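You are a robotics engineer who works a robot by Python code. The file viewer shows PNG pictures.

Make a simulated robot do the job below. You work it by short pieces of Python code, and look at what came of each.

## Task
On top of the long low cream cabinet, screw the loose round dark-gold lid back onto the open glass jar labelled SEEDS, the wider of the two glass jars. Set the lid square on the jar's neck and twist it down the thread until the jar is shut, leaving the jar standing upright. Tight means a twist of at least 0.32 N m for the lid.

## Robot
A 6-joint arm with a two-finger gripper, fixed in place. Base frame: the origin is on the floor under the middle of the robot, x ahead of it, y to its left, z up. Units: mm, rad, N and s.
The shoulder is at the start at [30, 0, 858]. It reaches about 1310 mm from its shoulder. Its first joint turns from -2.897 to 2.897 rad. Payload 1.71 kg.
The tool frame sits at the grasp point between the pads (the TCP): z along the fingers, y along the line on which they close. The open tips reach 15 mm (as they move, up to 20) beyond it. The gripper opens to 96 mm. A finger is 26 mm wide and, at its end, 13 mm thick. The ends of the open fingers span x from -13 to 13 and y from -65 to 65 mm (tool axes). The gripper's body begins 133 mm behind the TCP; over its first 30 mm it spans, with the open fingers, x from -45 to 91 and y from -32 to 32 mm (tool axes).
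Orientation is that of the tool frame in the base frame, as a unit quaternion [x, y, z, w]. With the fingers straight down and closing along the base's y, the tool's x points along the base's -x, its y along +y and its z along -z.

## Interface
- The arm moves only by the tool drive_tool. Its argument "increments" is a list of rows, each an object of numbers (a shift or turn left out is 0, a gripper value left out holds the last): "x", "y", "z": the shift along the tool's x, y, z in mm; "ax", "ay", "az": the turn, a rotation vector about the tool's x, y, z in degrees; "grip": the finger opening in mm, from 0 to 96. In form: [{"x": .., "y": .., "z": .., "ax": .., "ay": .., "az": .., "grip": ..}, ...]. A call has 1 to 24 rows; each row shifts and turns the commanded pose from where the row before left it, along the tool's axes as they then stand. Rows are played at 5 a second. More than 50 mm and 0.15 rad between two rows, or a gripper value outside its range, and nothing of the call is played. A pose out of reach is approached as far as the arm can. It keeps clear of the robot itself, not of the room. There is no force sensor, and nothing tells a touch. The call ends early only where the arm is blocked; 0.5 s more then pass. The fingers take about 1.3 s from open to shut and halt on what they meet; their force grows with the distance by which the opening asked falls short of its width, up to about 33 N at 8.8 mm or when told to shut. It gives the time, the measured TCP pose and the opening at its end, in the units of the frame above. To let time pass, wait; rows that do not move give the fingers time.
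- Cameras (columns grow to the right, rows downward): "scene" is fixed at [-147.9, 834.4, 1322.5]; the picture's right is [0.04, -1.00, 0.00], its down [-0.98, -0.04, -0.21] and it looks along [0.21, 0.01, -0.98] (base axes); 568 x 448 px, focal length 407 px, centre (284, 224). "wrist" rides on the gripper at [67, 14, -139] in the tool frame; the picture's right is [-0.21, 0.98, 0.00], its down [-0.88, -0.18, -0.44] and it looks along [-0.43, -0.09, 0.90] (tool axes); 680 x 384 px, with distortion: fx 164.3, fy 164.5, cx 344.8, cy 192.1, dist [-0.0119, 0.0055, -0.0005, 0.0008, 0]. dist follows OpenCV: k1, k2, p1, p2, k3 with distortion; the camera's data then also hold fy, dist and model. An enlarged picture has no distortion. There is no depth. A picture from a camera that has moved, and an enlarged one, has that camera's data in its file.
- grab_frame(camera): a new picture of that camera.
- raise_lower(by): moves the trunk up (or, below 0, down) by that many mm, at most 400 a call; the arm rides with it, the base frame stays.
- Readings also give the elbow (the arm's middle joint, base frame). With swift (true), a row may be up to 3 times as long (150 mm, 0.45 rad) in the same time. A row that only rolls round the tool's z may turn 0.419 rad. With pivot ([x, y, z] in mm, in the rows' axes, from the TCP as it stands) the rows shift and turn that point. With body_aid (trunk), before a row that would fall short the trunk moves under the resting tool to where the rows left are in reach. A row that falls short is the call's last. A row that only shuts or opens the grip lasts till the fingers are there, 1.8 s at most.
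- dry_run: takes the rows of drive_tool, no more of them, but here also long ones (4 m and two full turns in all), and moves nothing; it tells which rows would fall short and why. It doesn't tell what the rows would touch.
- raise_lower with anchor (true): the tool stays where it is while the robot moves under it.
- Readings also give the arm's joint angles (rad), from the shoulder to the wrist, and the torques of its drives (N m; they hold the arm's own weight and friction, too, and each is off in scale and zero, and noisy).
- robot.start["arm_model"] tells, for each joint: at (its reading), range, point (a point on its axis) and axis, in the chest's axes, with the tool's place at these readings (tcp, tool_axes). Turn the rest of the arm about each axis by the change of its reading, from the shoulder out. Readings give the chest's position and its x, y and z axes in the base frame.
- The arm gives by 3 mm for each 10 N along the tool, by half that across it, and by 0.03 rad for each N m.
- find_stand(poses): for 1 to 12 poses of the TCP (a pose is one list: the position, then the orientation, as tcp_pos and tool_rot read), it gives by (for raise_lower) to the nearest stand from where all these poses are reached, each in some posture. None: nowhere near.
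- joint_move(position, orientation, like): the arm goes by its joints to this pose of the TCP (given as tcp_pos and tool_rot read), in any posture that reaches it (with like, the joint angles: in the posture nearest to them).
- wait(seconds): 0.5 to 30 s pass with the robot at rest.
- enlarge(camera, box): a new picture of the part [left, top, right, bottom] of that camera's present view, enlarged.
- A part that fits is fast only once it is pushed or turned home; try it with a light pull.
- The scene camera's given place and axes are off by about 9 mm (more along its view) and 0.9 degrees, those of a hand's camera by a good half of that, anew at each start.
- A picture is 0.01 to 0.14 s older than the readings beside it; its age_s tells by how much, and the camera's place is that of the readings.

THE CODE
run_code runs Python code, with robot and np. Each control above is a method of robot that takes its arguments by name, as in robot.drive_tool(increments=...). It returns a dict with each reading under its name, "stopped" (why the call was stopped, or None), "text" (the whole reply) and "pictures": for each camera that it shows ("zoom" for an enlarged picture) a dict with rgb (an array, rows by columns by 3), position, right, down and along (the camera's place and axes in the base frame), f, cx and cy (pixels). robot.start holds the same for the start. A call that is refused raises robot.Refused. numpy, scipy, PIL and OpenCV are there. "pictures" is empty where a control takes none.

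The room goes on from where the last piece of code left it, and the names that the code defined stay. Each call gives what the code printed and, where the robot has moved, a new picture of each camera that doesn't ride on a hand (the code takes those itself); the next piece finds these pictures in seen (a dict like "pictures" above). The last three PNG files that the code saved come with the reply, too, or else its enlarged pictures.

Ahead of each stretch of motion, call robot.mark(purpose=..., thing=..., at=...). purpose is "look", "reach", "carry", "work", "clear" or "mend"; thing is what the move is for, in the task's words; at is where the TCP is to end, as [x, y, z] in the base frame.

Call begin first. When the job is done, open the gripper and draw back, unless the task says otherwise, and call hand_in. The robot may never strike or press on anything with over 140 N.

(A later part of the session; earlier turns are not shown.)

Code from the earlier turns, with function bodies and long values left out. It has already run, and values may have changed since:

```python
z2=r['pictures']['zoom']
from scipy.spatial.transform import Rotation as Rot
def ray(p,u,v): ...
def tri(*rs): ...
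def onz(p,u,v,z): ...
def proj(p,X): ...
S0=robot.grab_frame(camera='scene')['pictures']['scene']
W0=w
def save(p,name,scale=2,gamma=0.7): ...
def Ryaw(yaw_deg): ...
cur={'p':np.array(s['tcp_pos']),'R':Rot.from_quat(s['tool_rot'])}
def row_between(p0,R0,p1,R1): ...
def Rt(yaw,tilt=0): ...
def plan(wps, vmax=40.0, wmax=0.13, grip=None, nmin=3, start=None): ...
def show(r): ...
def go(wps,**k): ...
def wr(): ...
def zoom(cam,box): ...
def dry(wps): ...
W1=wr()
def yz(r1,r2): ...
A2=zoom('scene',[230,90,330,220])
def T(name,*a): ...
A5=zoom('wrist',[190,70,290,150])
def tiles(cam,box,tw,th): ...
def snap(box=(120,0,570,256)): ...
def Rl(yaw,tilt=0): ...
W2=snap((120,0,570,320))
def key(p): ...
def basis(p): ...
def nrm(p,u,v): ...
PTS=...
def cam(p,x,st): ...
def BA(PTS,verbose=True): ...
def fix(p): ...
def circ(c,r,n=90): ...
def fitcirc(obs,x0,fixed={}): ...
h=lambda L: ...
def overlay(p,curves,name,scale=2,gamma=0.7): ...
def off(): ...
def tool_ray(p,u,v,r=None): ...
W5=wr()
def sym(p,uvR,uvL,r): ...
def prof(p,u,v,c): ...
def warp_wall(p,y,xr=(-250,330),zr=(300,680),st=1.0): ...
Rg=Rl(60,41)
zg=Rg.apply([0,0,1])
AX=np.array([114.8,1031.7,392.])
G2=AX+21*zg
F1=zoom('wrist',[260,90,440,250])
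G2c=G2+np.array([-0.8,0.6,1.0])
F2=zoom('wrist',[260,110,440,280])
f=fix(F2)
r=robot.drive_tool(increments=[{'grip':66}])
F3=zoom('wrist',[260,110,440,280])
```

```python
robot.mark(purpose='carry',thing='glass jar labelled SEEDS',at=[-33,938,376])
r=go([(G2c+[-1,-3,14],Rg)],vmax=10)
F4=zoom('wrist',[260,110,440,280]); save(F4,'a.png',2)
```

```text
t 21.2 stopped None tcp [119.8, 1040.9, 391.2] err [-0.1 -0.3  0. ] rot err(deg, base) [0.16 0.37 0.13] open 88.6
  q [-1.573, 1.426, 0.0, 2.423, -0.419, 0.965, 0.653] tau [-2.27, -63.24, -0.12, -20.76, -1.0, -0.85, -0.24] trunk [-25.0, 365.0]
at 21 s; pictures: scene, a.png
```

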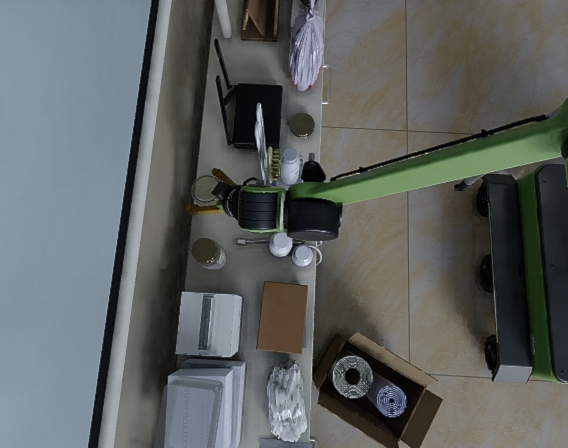

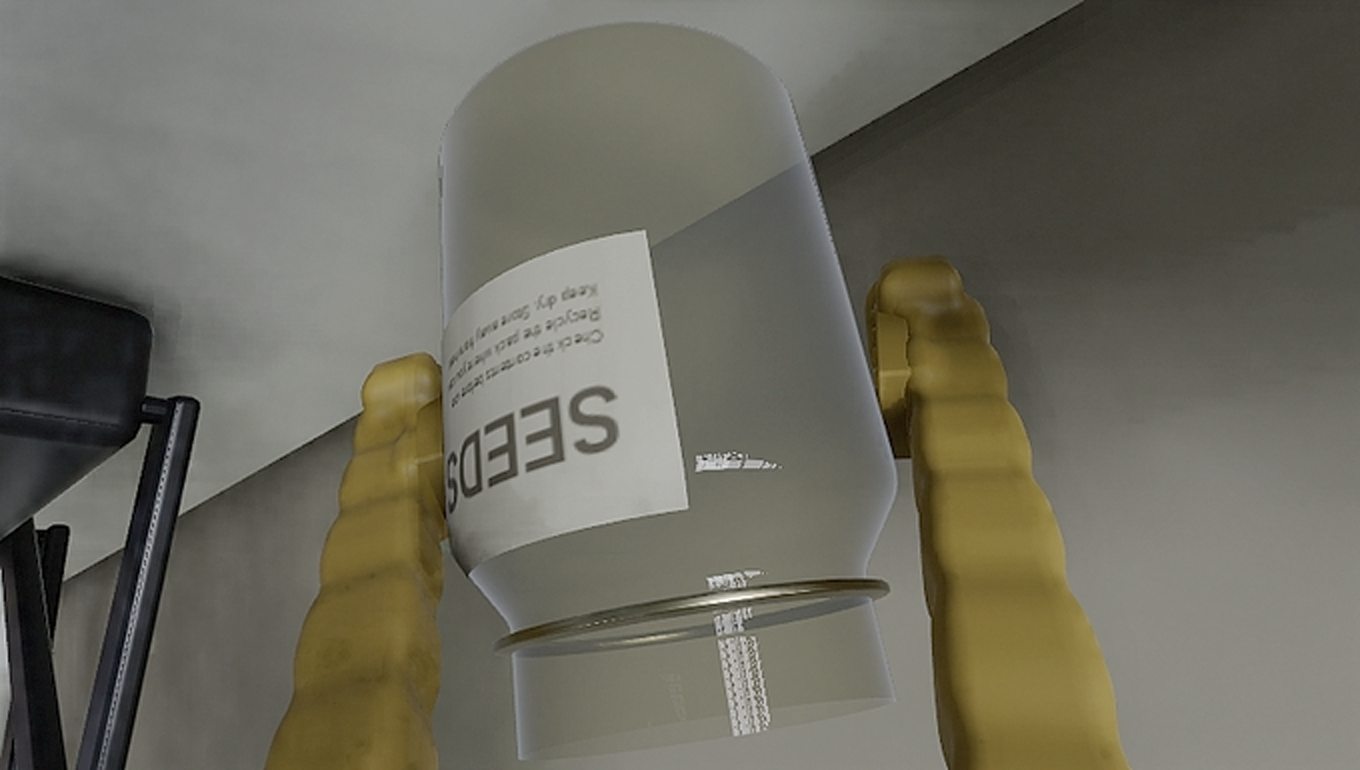

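```python
fS0,fW1,fW5,fW2,fW0=map(fix,(S0,W1,W5,W2,W0))
T('book corner',(fW1,804/2,225/2),(fS0,528/2,563/2),(fW5,741/2,157/2))
T('book corner front',(fW1,806/2,123/2),(fS0,615/2,570/2))
T('pill1',(fW1,729/2,222/2),(fS0,563/2,484/2),(fW5,515/2,178/2))
T('pill2',(fW1,738/2,157/2),(fS0,606/2,508/2))
T('tissue top front',(fW5,836/2,320/2),(fS0,469/2,590/2))
print(onz(fW5,778/2,158/2,329))
# hand outline (tool frame) at the planned set-down
def hand_pts(op):
    pts={}
    for s_,n in((1,'A'),(-1,'B')):
        for z in (15,0,-20,-40,-60,-90):
            yo=(op/2+17)*(1+min(z,0)/260.); yi=(op/2)*(1+min(z,0)/170.)
            pts[f'f{n}{z}o']=[13,s_*yo,z]; pts[f'f{n}{z}i']=[13,s_*yi,z]
    for y in(-7,35): pts[f'cam{y}']=[91,y,-133]; pts[f'camr{y}']=[91,y,-163]
    return pts
for yaw,ax in((87,[-39,923]),(95,[-38,924])):
    R=Rl(yaw,41); tcp=np.array(ax+[392.])+21*R.apply([0,0,1]); print(yaw,np.round(tcp,1))
    for k,v in hand_pts(96).items():
        X=tcp+R.apply(v)
        if X[2]<440: print('  ',k,np.round(X))
```

```text
book corner [-83.8 888.1 398.7] [0.3 0.3 0.2]
book corner front [-84.6 790.4 384.2] [0.8 0.8]
pill1 [  6.4 853.6 422.8] [1.1 2.2 1.3]
pill2 [-14.  804.2 386.6] [1.3 1.3]
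tissue top front [-118.7  943.9  464.7] [0.7 0.7]
[-119.76497349  943.29371222  329.        ]
87 [-38.3 936.8 376.2]
   fA15o [-103.  940.  356.]
   fA15i [-86. 939. 356.]
   fA0o [-104.  930.  368.]
   fA0i [-87. 929. 368.]
   fA-20o [-99. 917. 383.]
   fA-20i [-82. 916. 383.]
   fA-40o [-95. 904. 398.]
   fA-40i [-77. 903. 398.]
   fA-60o [-91. 890. 413.]
   fA-60i [-72. 889. 413.]
   fA-90o [-84. 870. 436.]
   fA-90i [-64. 869. 436.]
   fB15o [ 27. 933. 356.]
   fB15i [ 10. 934. 356.]
   fB0o [ 26. 924. 368.]
   fB0i [  9. 924. 368.]
   fB-20o [ 20. 911. 383.]
   fB-20i [  3. 912. 383.]
   fB-40o [ 15. 898. 398.]
   fB-40i [ -4. 899. 398.]
   fB-60o [  9. 885. 413.]
   fB-60i [-10. 886. 413.]
   fB-90o [  1. 866. 436.]
   fB-90i [-19. 867. 436.]
   cam-7 [-39. 781. 417.]
   camr-7 [-40. 761. 439.]
   cam35 [-81. 783. 417.]
   camr35 [-82. 763. 439.]
95 [-39.2 937.7 376.2]
   fA15o [-104.  932.  356.]
   fA15i [-87. 934. 356.]
   fA0o [-103.  922.  368.]
   fA0i [-86. 924. 368.]
   fA-20o [-97. 910. 383.]
   fA-20i [-79. 911. 383.]
   fA-40o [-91. 897. 398.]
   fA-40i [-73. 899. 398.]
   fA-60o [-85. 884. 413.]
   fA-60i [-66. 886. 413.]
   fA-90o [-76. 865. 436.]
   fA-90i [-56. 867. 436.]
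   fB15o [ 26. 943. 356.]
   fB15i [  9. 942. 356.]
   fB0o [ 26. 934. 368.]
   fB0i [  9. 932. 368.]
   fB-20o [ 23. 920. 383.]
   fB-20i [  5. 919. 383.]
   fB-40o [ 19. 907. 398.]
   fB-40i [  1. 905. 398.]
   fB-60o [ 15. 893. 413.]
   fB-60i [ -4. 891. 413.]
   fB-90o [  9. 873. 436.]
   fB-90i [-11. 871. 436.]
   cam-7 [-19. 783. 417.]
   camr-7 [-17. 763. 439.]
   cam35 [-60. 779. 417.]
   camr35 [-59. 760. 439.]
at 21 s; pictures: none, as the robot has not moved
```

```python
def tj(ax,yaw,lift):
    R=Rl(yaw,41); return (np.array([ax[0],ax[1],392.+lift])+21*R.apply([0,0,1]),R)
SP=[-39,924]
r=go([tj([106,1012],60,48),tj([84,972],64,92),tj([40,934],76,110),tj([-22,925],89,108),tj([-37,924],91,88),tj(SP,91,55),tj(SP,91,16)],vmax=22,wmax=0.1)
print(r['chest position'])
W6=wr(); save(W6,'a.png',2)
F5=zoom('wrist',[260,110,440,280]); save(F5,'b.png',2)
save(zoom('scene',[185,210,325,320]),'c.png',2,0.7)
```

```text
t 25.0 stopped None tcp [-39.0, 937.1, 391.7] err [ 0.2 -0.7 -0.5] rot err(deg, base) [-0.11  0.29  0.06] open 88.6
  q [-1.667, 1.285, 0.0, 2.7, -0.077, 0.859, 0.101] tau [-2.24, -58.28, -0.15, -15.85, -0.49, -1.03, -0.23] trunk [-25.0, 365.0]
[12.9, 0.9, 859.0]
at 25 s; pictures: scene, a.png, b.png, c.png
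```

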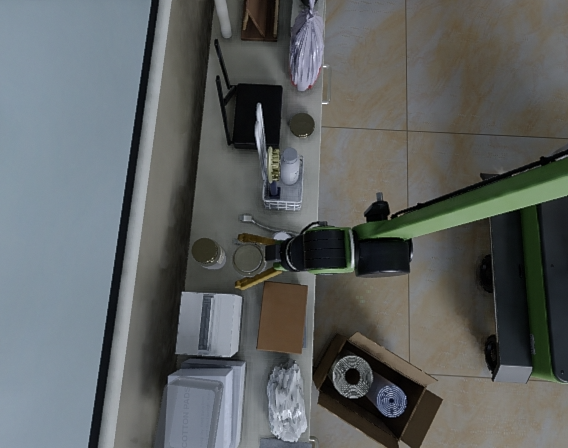

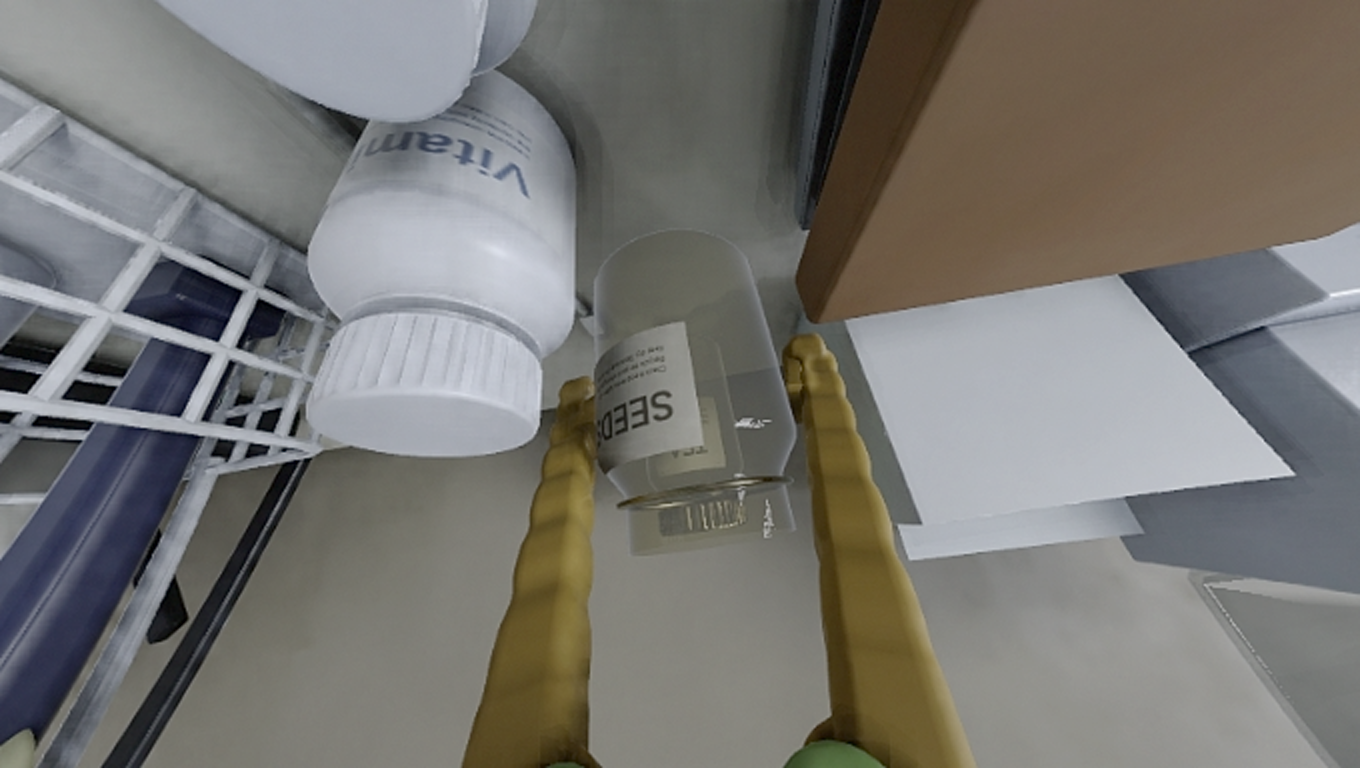

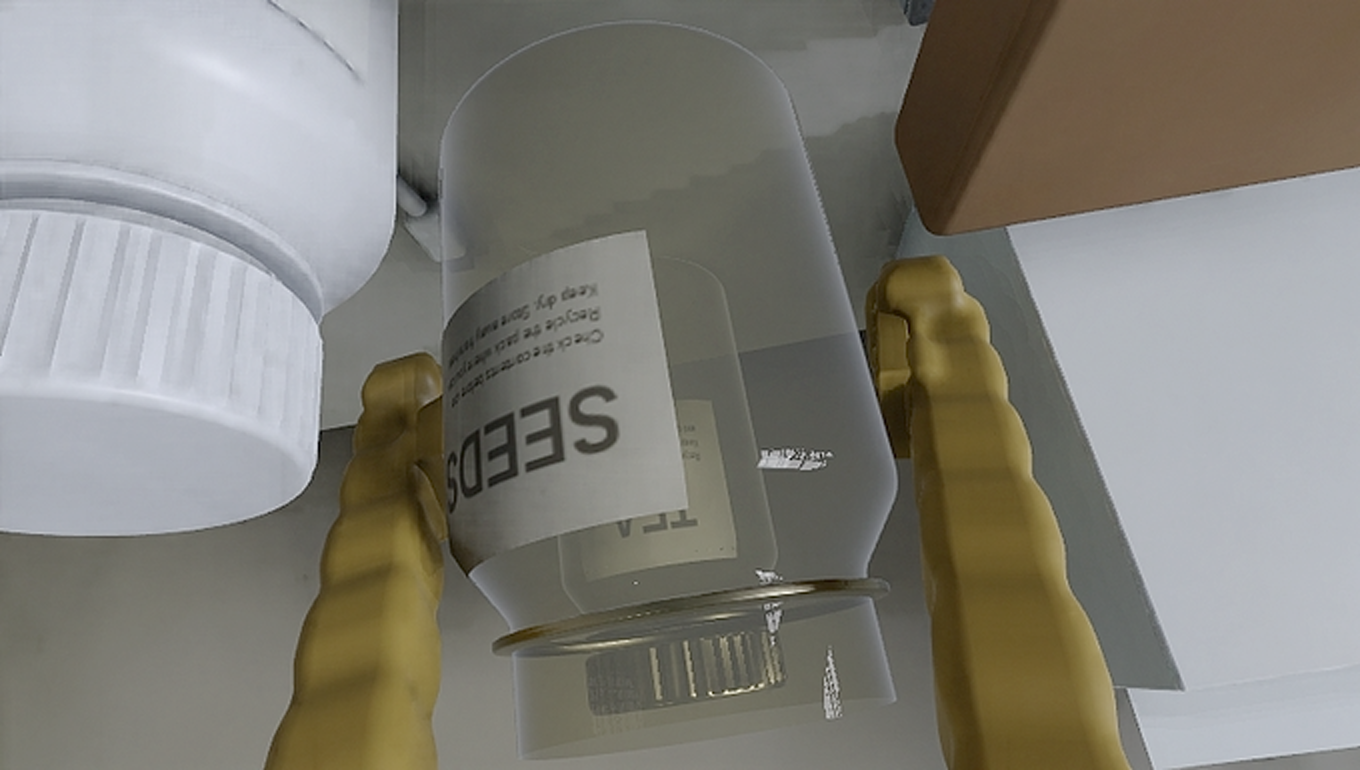

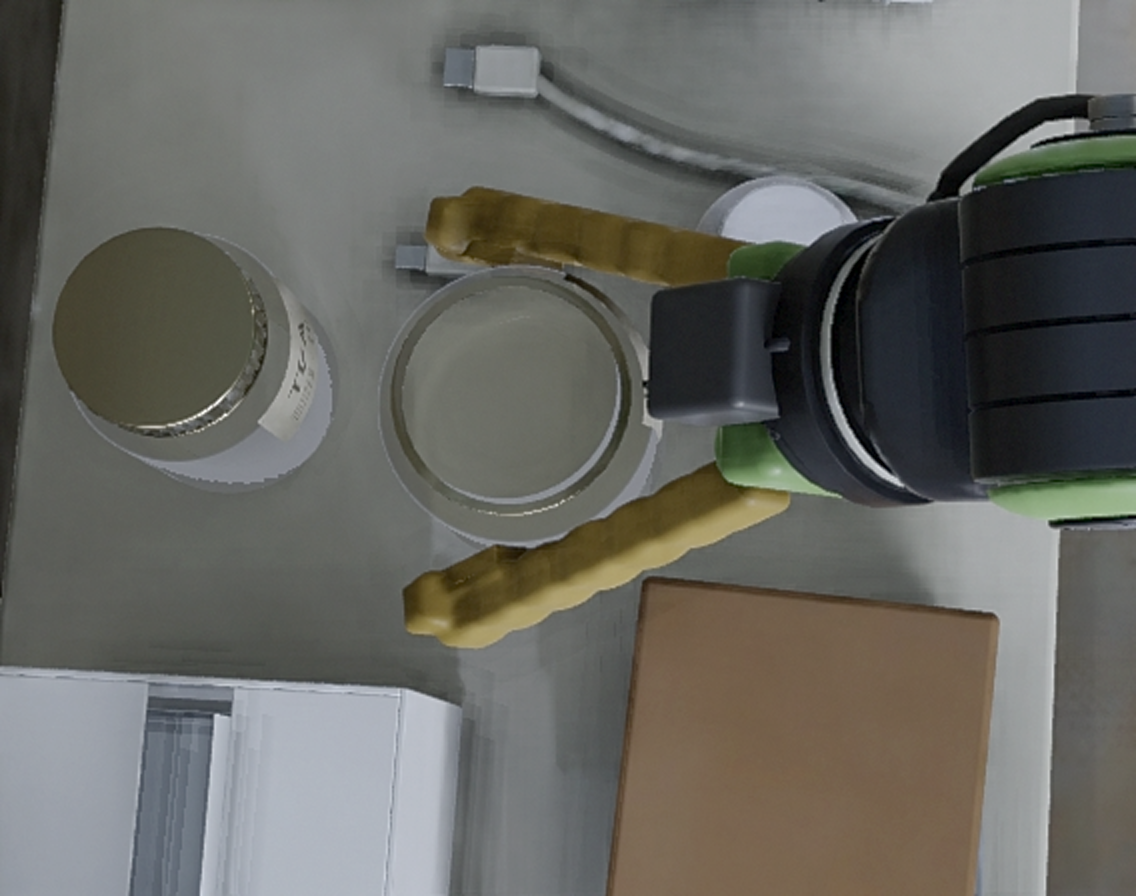

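```python
r=go([tj(SP,91,0)],vmax=10)
F6=zoom('wrist',[260,110,440,280]); save(F6,'b.png',2)
```

```text
t 26.4 stopped None tcp [-40.5, 938.0, 377.7] err [-1.3  0.2  1.5] rot err(deg, base) [-0.11  0.29  0.06] open 88.6
  q [-1.667, 1.312, 0.0, 2.709, -0.077, 0.859, 0.103] tau [-2.32, -57.84, 0.02, -15.41, -0.51, -1.05, -0.24] trunk [-25.0, 365.0]
at 26 s; pictures: scene, b.png
```

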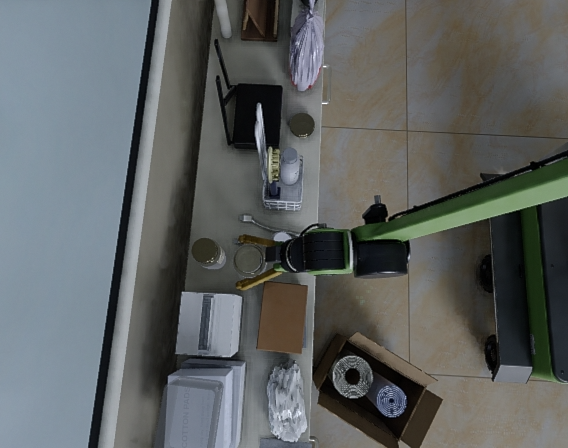

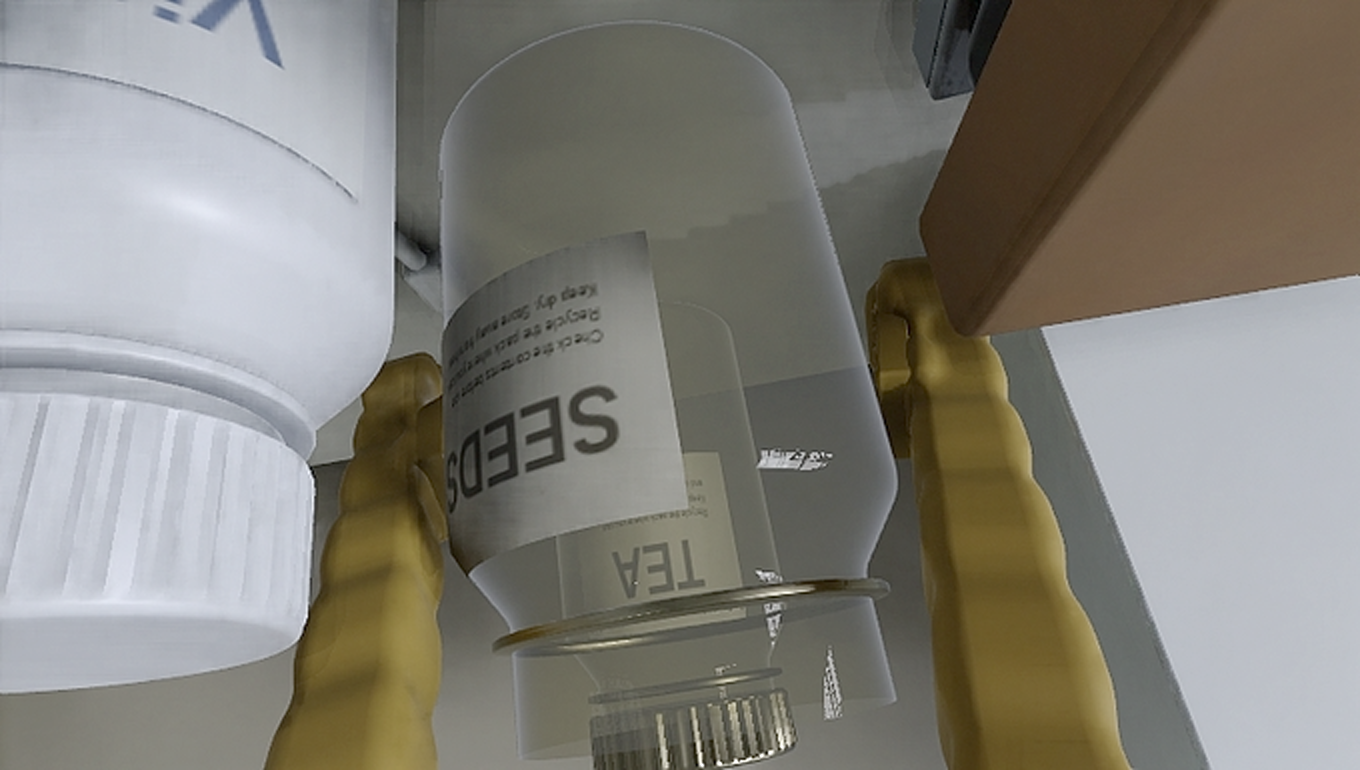

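```python
R=cur['R']; p1=cur['p']+[0,0,-1.8]
r=robot.drive_tool(increments=[row_between(cur['p'],R,p1,R),{}]); cur['p']=p1; show(r)
F7=zoom('wrist',[260,110,440,280]); save(F7,'a.png',2)
robot.mark(purpose='clear',thing='glass jar labelled SEEDS',at=[-38,885,445])
r=robot.drive_tool(increments=[{'grip':96}]); show(r)
F8=zoom('wrist',[260,110,440,280]); save(F8,'b.png',2)
```

```text
t 26.9 stopped None tcp [-40.5, 938.1, 377.5] err [-1.3  0.3  3.1] rot err(deg, base) [-0.21  0.25 -0.04] open 88.6
  q [-1.667, 1.312, 0.0, 2.707, -0.077, 0.86, 0.103] tau [-0.61, -55.24, -0.12, -12.88, -0.44, -0.18, -0.3] trunk [-25.0, 365.0]
t 27.5 stopped None tcp [-38.6, 937.5, 376.2] err [ 0.6 -0.3  1.8] rot err(deg, base) [-0.14  0.32 -0.01] open 96.1
  q [-1.667, 1.314, 0.0, 2.709, -0.075, 0.86, 0.101] tau [-1.84, -56.15, -0.07, -14.61, -0.27, -0.92, -0.31] trunk [-25.0, 365.0]
at 28 s; pictures: scene, a.png, b.png
```

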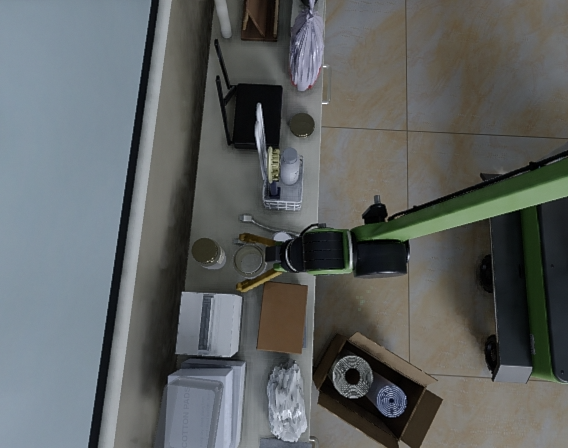

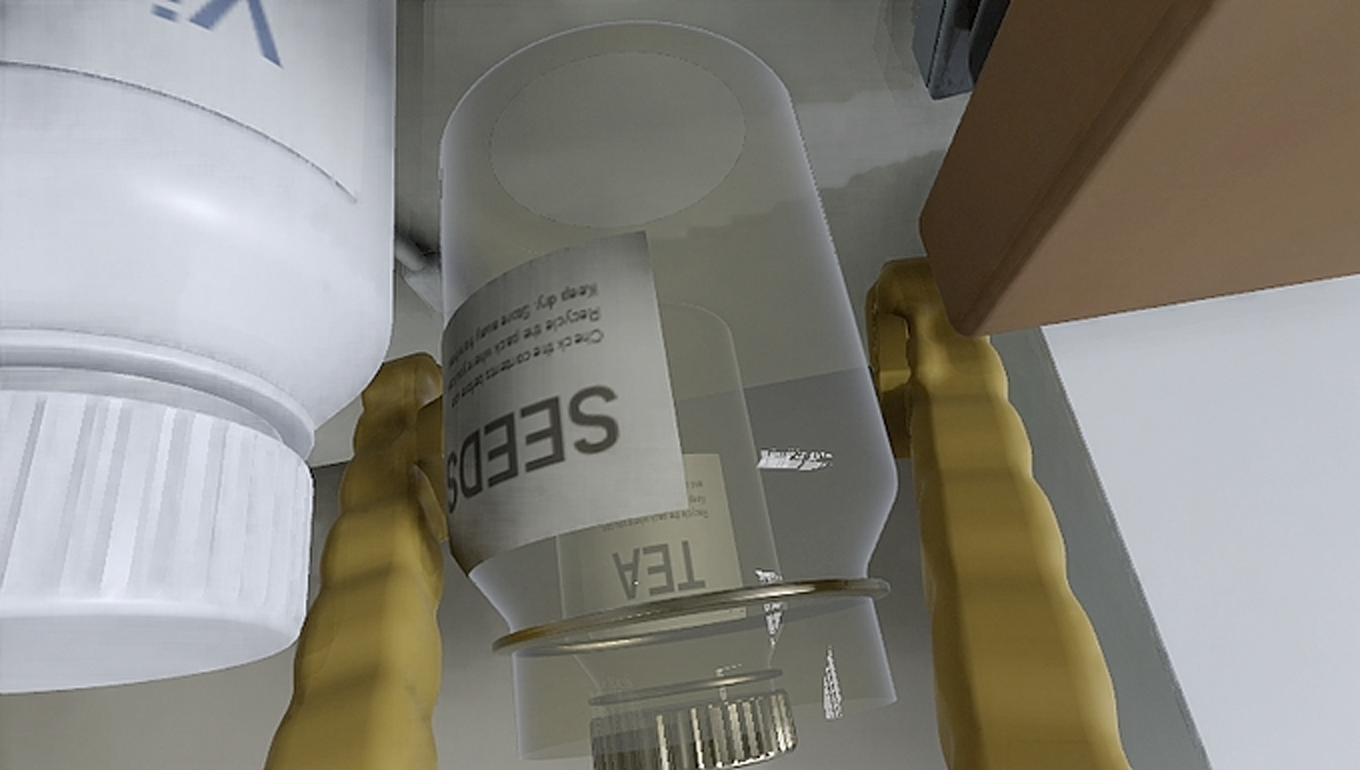

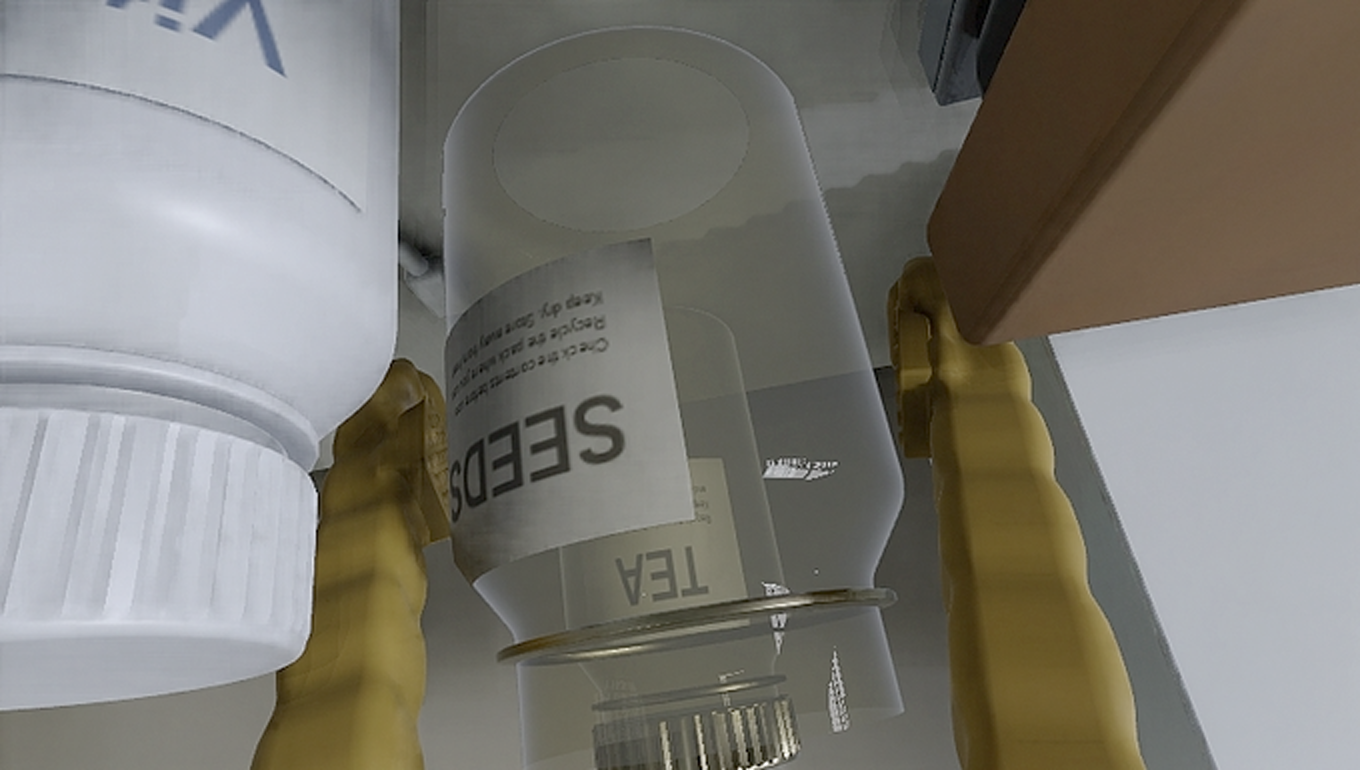

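```python
fS0,fW1,fW2,fA5,fz2=map(fix,(S0,W1,W2,A5,z2))
T('bag knot',(fW1,215/2,345/2),(fS0,622/2,15/2),(fW2,335/2,500/2))
T('bag end',(fA5,333/2,555/2),(fS0,606/2,182/2))
print('bag end on table',onz(fS0,606/2,182/2,329),onz(fS0,606/2,182/2,360))
T('router corner',(fA5,430/2,725/2),(fS0,563/2,172/2))
print('router foot',onz(fA5,480/2,662/2,329),onz(fA5,965/2,548/2,329))
T('basket rim corner',(fA5,955/2,405/2),(fix(A2),725/2,455/2))
print('lid',fitcirc([(fz2,[(220,220),(300,146),(378,218),(300,290)]),(fA5,h([(470,360),(550,293),(747,470),(680,536),(660,328)]))],[331,819,342,32]))
zt=cur['R'].apply([0,0,1])
wp=[(cur['p']-70*zt,cur['R']),([-20,850,525],Rl(91,28)),([120,785,570],Rl(90,10)),([275,790,545],Rl(90,0)),([325,815,440],Rl(90,0))]
rows,_,_=plan(wp,vmax=36); print(len(rows), robot.dry_run(increments=rows)['text'])
```

```text
bag knot [537.4 816.6 507. ] [4.7 3.1 4. ]
bag end [402.6 823.7 375.6] [2.8 2.8]
bag end on table [432.65769366 821.55539891 329.        ] [414.44871327 821.97588299 360.        ]
router corner [424.2 878.3 362.9] [0.1 0.1]
router foot [424.08229811 877.75256534 329.        ] [266.70986171 877.74681603 329.        ]
basket rim corner [215.9 815.4 406.9] [0.7 0.7]
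lid (array([329.1, 819.2, 345.2,  31.7]), 0.24)
20 every row is in reach
at 28 s; pictures: scene
```

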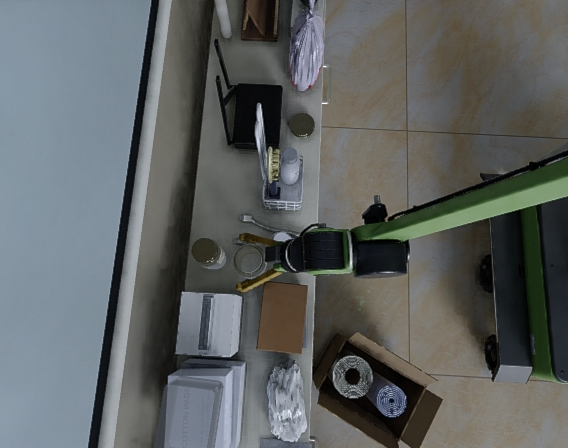

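```python
def play(rows,p,R,**k):
    d=robot.dry_run(increments=rows)
    if 'every row' not in d['text']: print(d['text']); raise RuntimeError('short')
    r=robot.drive_tool(increments=rows,**k); cur['p']=np.array(p,float); cur['R']=R; show(r); return r
wp=[(cur['p']-70*zt,cur['R']),([-20,850,525],Rl(93,28)),([120,785,570],Rl(100,10)),([275,790,545],Rl(108,0)),([327,817,425],Rl(110,0))]
rows,p,R=plan(wp,vmax=36); rows[7]['grip']=84
robot.mark(purpose='reach',thing='loose round dark-gold lid',at=[329,819,348])
r=play(rows,p,R)
W7=wr(); save(W7,'a.png',2)
G1=zoom('wrist',[270,100,430,250]); save(G1,'b.png',2)
G3=zoom('scene',[225,235,275,285]); save(G3,'c.png',2,0.8)
```

```text
t 32.0 stopped None tcp [327.7, 816.7, 423.3] err [ 0.7 -0.3 -1.7] rot err(deg, base) [0.08 0.51 0.04] open 84.1
  q [-1.232, 1.215, 0.0, 2.435, -0.007, 1.567, -0.688] tau [-1.98, -58.93, 0.18, -17.8, -0.33, -0.04, -0.24] trunk [-25.0, 365.0]
at 32 s; pictures: scene, a.png, b.png, c.png
```

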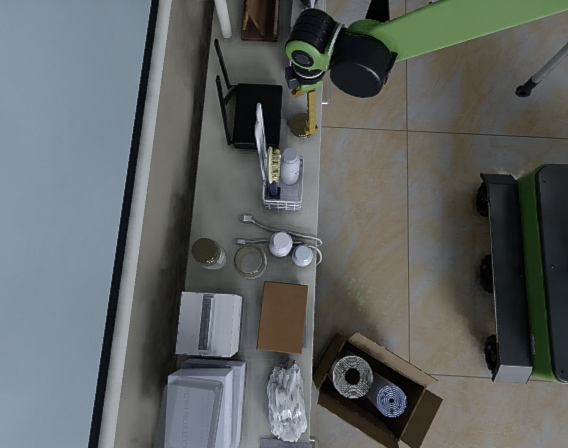

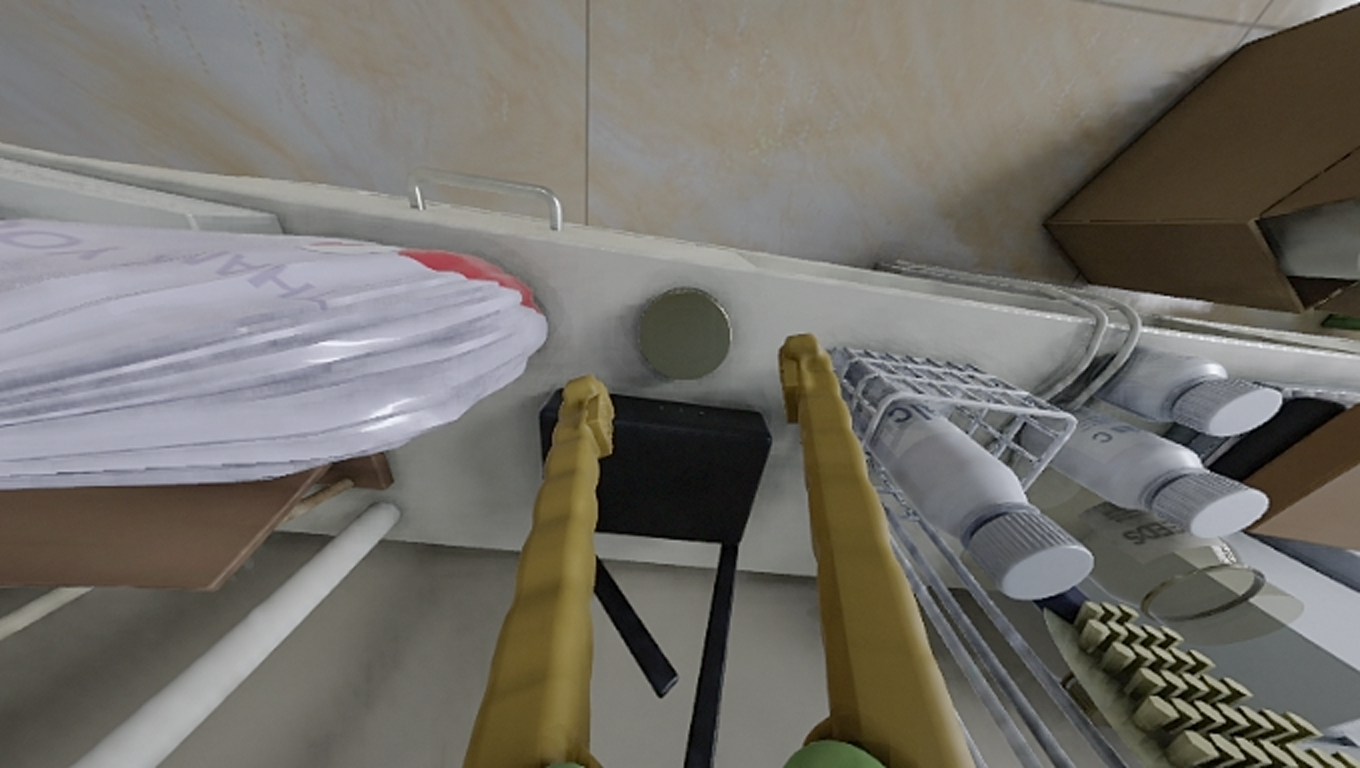

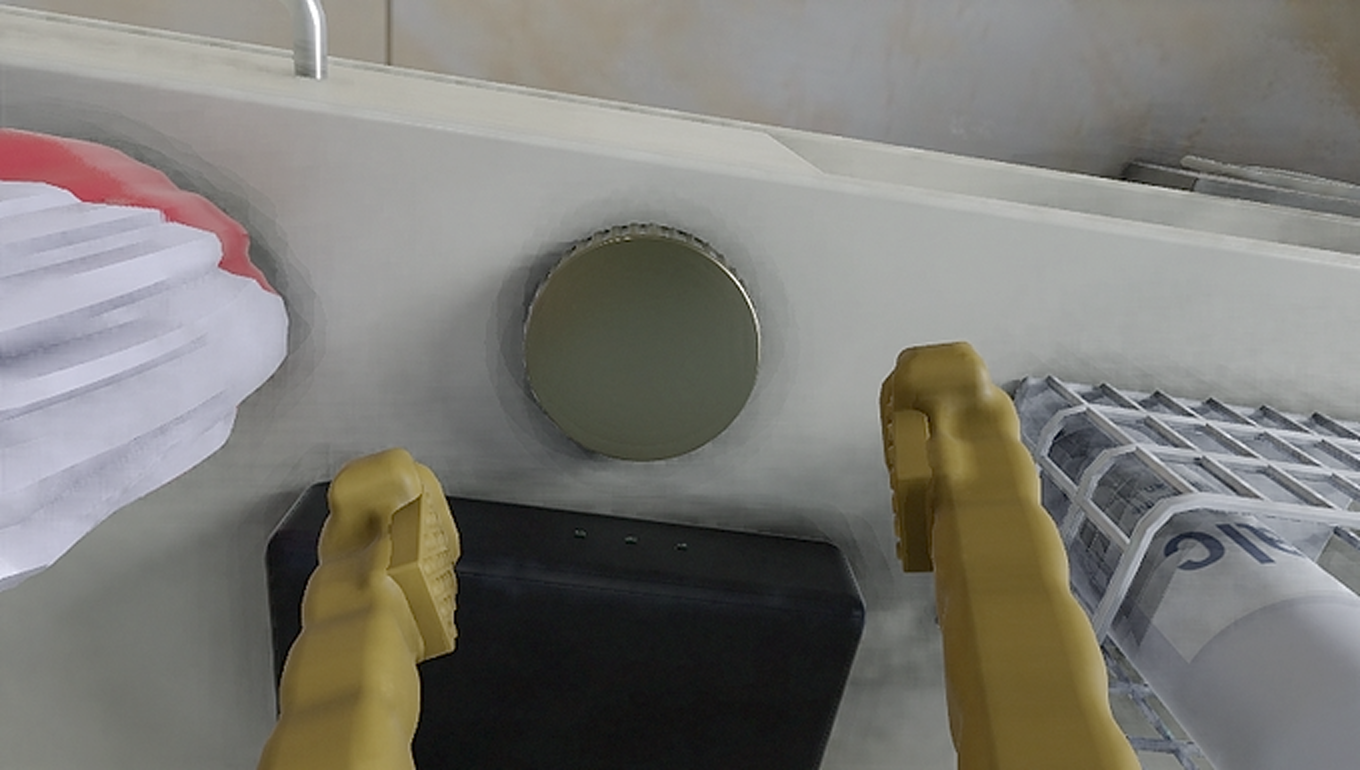

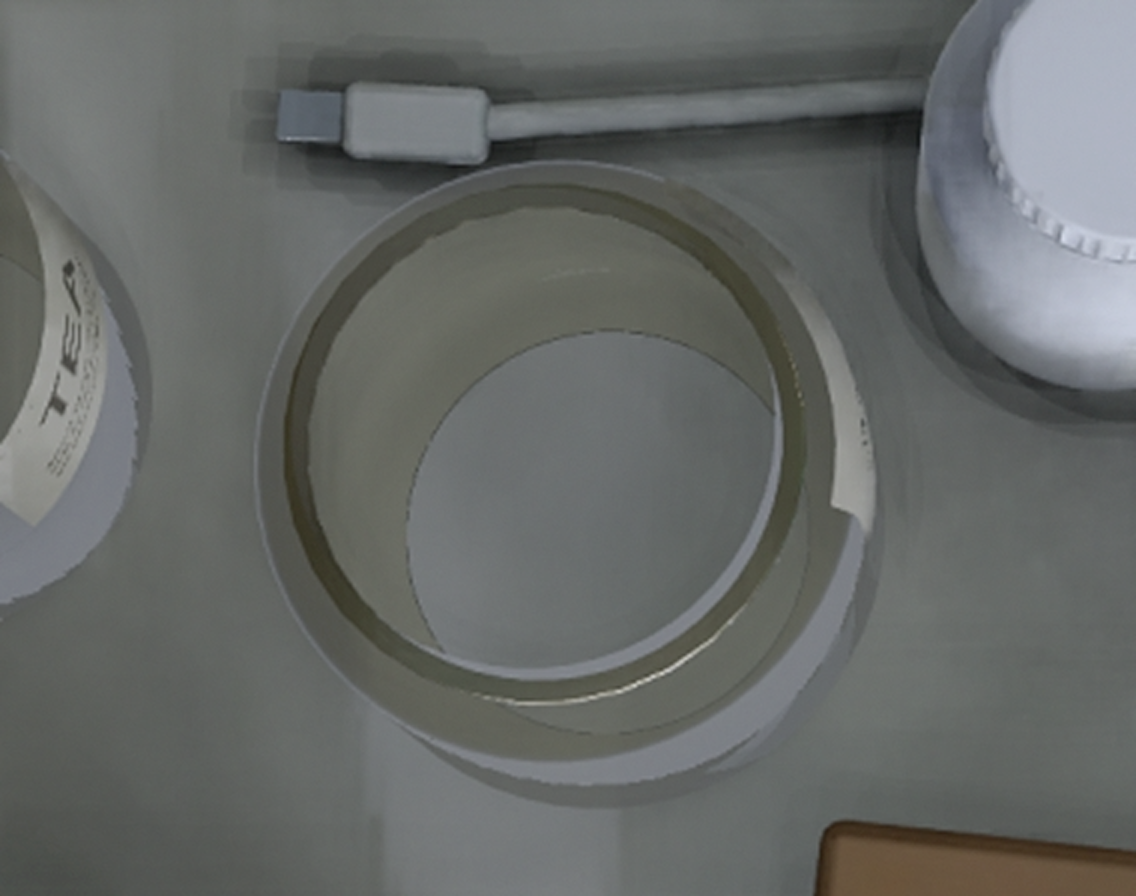

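```python
PTS['led1']=[(G1,290,267),(A5,349.5,313.5),(z2,166,178)]
PTS['led2']=[(G1,315.5,270),(A5,373.5,307.5),(z2,164,213)]
PTS['led3']=[(G1,341,273),(A5,398,301.5),(z2,162,247)]
PTS['lid']=[(A5,305,207),(z2,299,218),(G1,321,174)]
CAL=BA(PTS)
fG1,fA5,fz2,fG3=map(fix,(G1,A5,z2,G3))
print('lid',fitcirc([(fz2,[(220,220),(300,146),(378,218),(300,290)]),(fA5,h([(470,360),(550,293),(747,470),(680,536),(660,328)])),(fG1,h([(525,350),(640,235),(759,345),(645,461),(725,265),(558,430)]))],[331,819,342,32]))
print('jar ring',fitcirc([(fG3,h([(284,440),(545,183),(806,440),(540,705)]))],[-39,924,426.3,32],{2:426.3}))
print('jar base',fitcirc([(fG3,h([(407,530),(610,329),(808,530),(605,735)]))],[-39,924,329,27],{2:329}))
G4=zoom('scene',[280,75,335,145]); save(G4,'a.png',2,0.8)
G5=zoom('wrist',[370,160,420,220]); save(G5,'b.png',2,0.8)
G6=zoom('wrist',[270,180,320,235]); save(G6,'c.png',2,0.8)
```

```text
wrist [-1.  -2.6  4. ] [-0.1   0.15 -0.17] sd [1.1 2.4 1.4] [0.14 0.11 0.15]
scene [-1.3  2.8  3.3] [ 0.01 -0.46 -0.67]
sl_top [  95.4 1012.   414.5] [1.  0.9 2.8] [1.3 1.  0.1 0.3 0.3]
sl_bot [  93.8 1009.5  374.3] [1.  0.9 2.9] [0.7 0.7 0.8 1.  0.4 0.2]
tl_top [-48.4 995.3 421.3] [1.  0.9 2.7] [1.1 0.5 1.8 0.7 0.2 0.4]
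tl_bot [-49.2 994.7 377.1] [1.  1.1 3. ] [0.5 0.2 0.4 0.8 0. ]
tl_top2 [ -8.4 995.1 421.5] [1.  0.9 2.7] [2.  0.1 0.3 0.4 0.1]
tl_bot2 [ -8.  996.  374.5] [1.  1.3 3.1] [1.  0.7 1.2 1. ]
usb2 [ 74.1 964.1 329.5] [1.3 1.1 3.7] [0.8 0.9 0.5 1.2 0.4 0.1]
usb1 [ 13.8 973.4 331.5] [1.  1.1 3.3] [0.6 0.1 0.2 0.6 0.2]
ring [ 117.  1040.5  423.9] [1.1 1.  2.9] [1.7 0.2 0.4 1.1]
tea [ -30.1 1018.6  453.5] [1.1 1.3 3. ] [1.3 1.9 1.3 0.7]
lid [328.9 819.2 343.1] [1.3 1.  4.4] [0.4 0.3 0.2]
sl2_top [  91.9 1004.7  414.4] [1.1 0.9 2.9] [0.2 0.1]
sl2_bot [  90.3 1002.5  374.3] [1.1 0.9 3. ] [0.1 0.1]
led1 [338.9 873.7 352.4] [1.3 1.1 4.1] [0. 0. 0.]
led2 [324.  873.7 351.9] [1.3 1.  4. ] [0.3 0.2 0.2]
led3 [309.2 873.7 351.8] [1.2 1.  3.9] [0.2 0.2 0. ]
lid (array([328.3, 820.1, 345.1,  31.6]), 0.47)
jar ring (array([-40.9, 924.2, 426.3,  32.2]), 0.06)
jar base (array([-40.6, 924.5, 329. ,  27.5]), 0.19)
at 32 s; pictures: a.png, b.png, c.png
```

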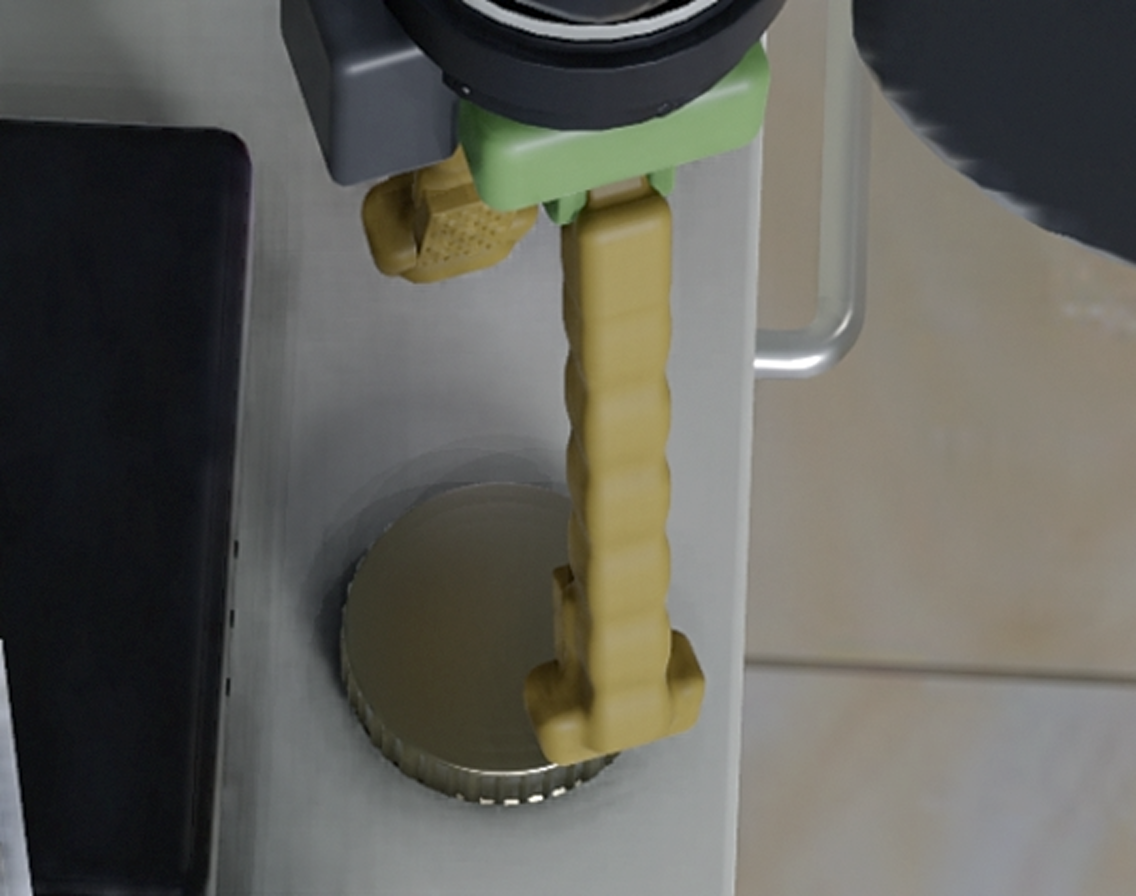

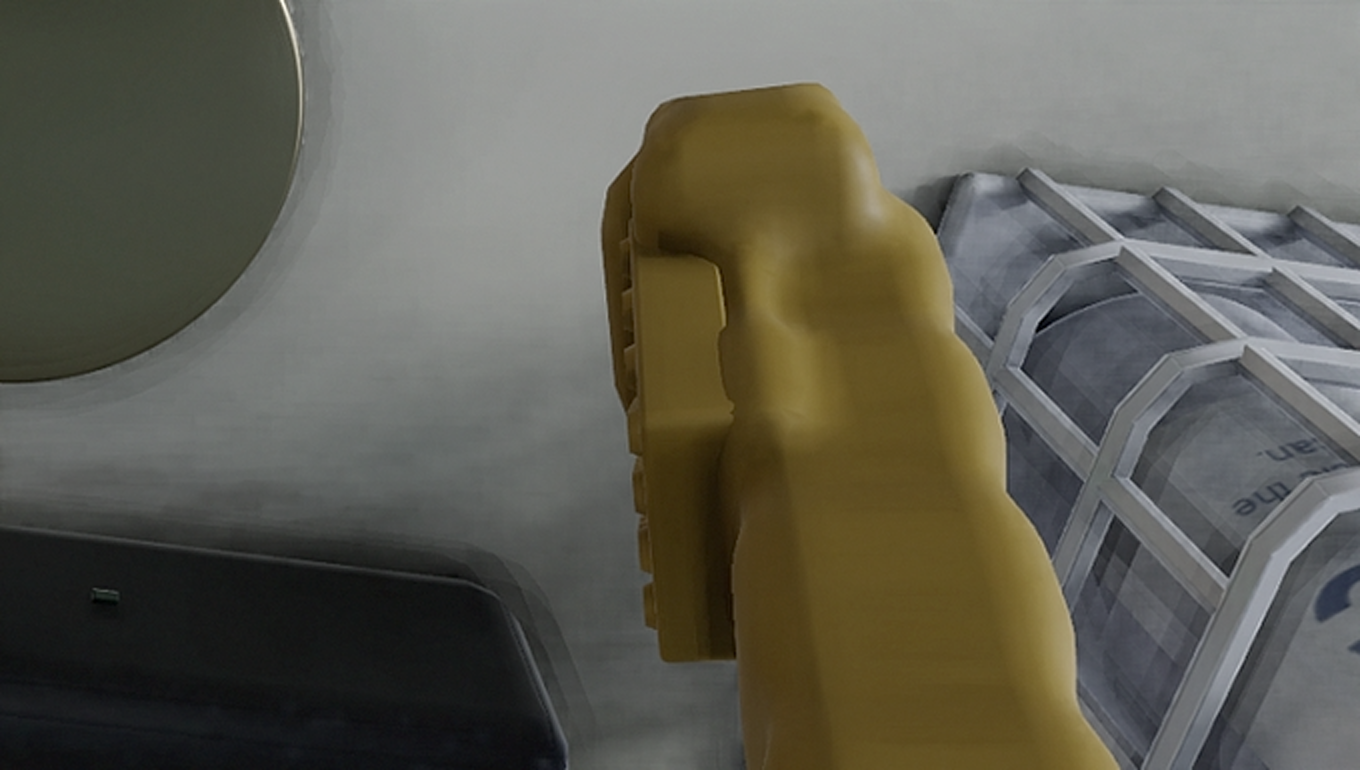

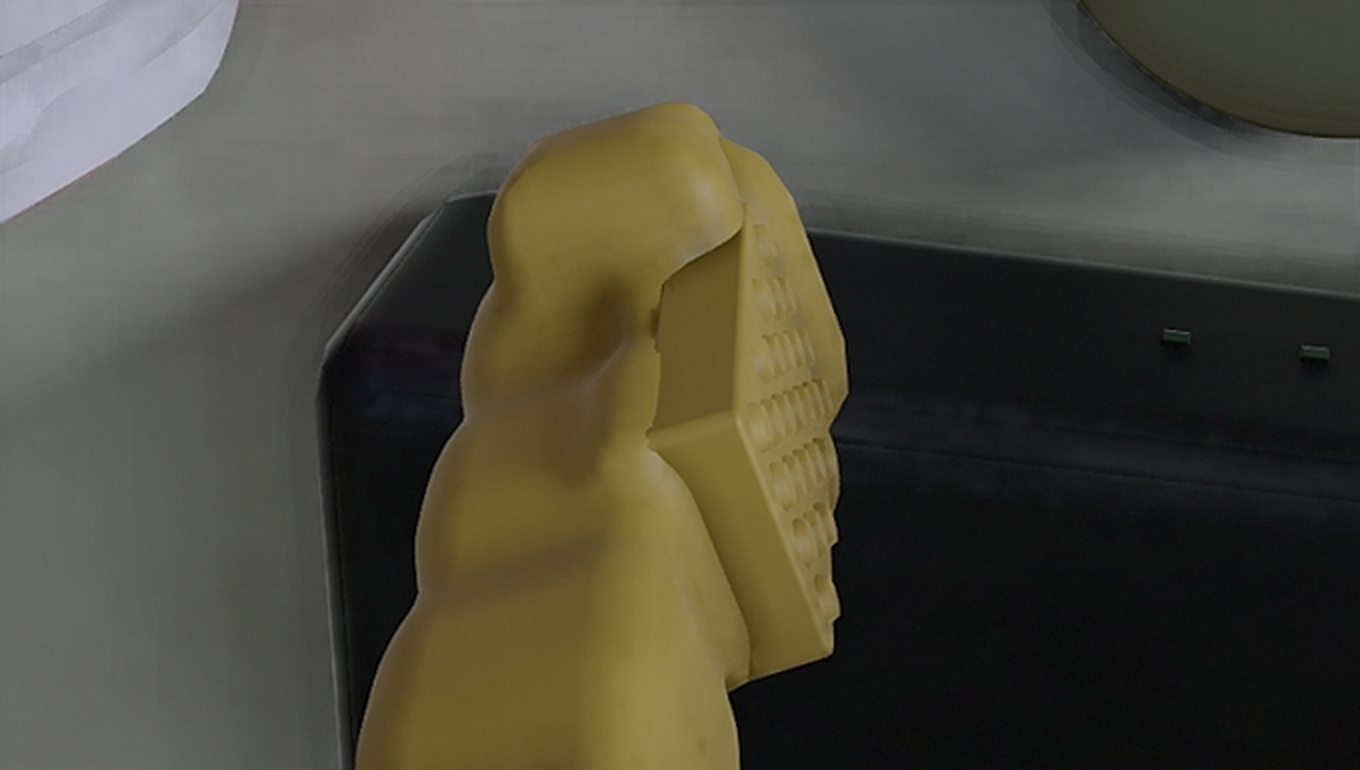

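```python
RC=Rot.from_rotvec(np.radians([-0.05,-0.33,0]))
def Rv(yaw): return RC*Ryaw(yaw)
r=go([([328.3,819.8,385],Rv(110)),([328.3,819.8,350],Rv(110))],vmax=20,grip=78)
H1=zoom('wrist',[270,130,430,250]); save(H1,'a.png',2)
H2=zoom('scene',[280,95,330,150]); save(H2,'b.png',2,0.8)
```

```text
t 33.5 stopped None tcp [328.3, 819.6, 349.1] err [ 0.  -0.2 -0.9] rot err(deg, base) [ 0.14  0.26 -0.05] open 78.2
  q [-1.23, 1.342, 0.0, 2.482, -0.014, 1.564, -0.688] tau [-1.79, -58.9, 0.07, -17.35, -0.2, 0.09, -0.32] trunk [-25.0, 365.0]
at 34 s; pictures: scene, a.png, b.png
```

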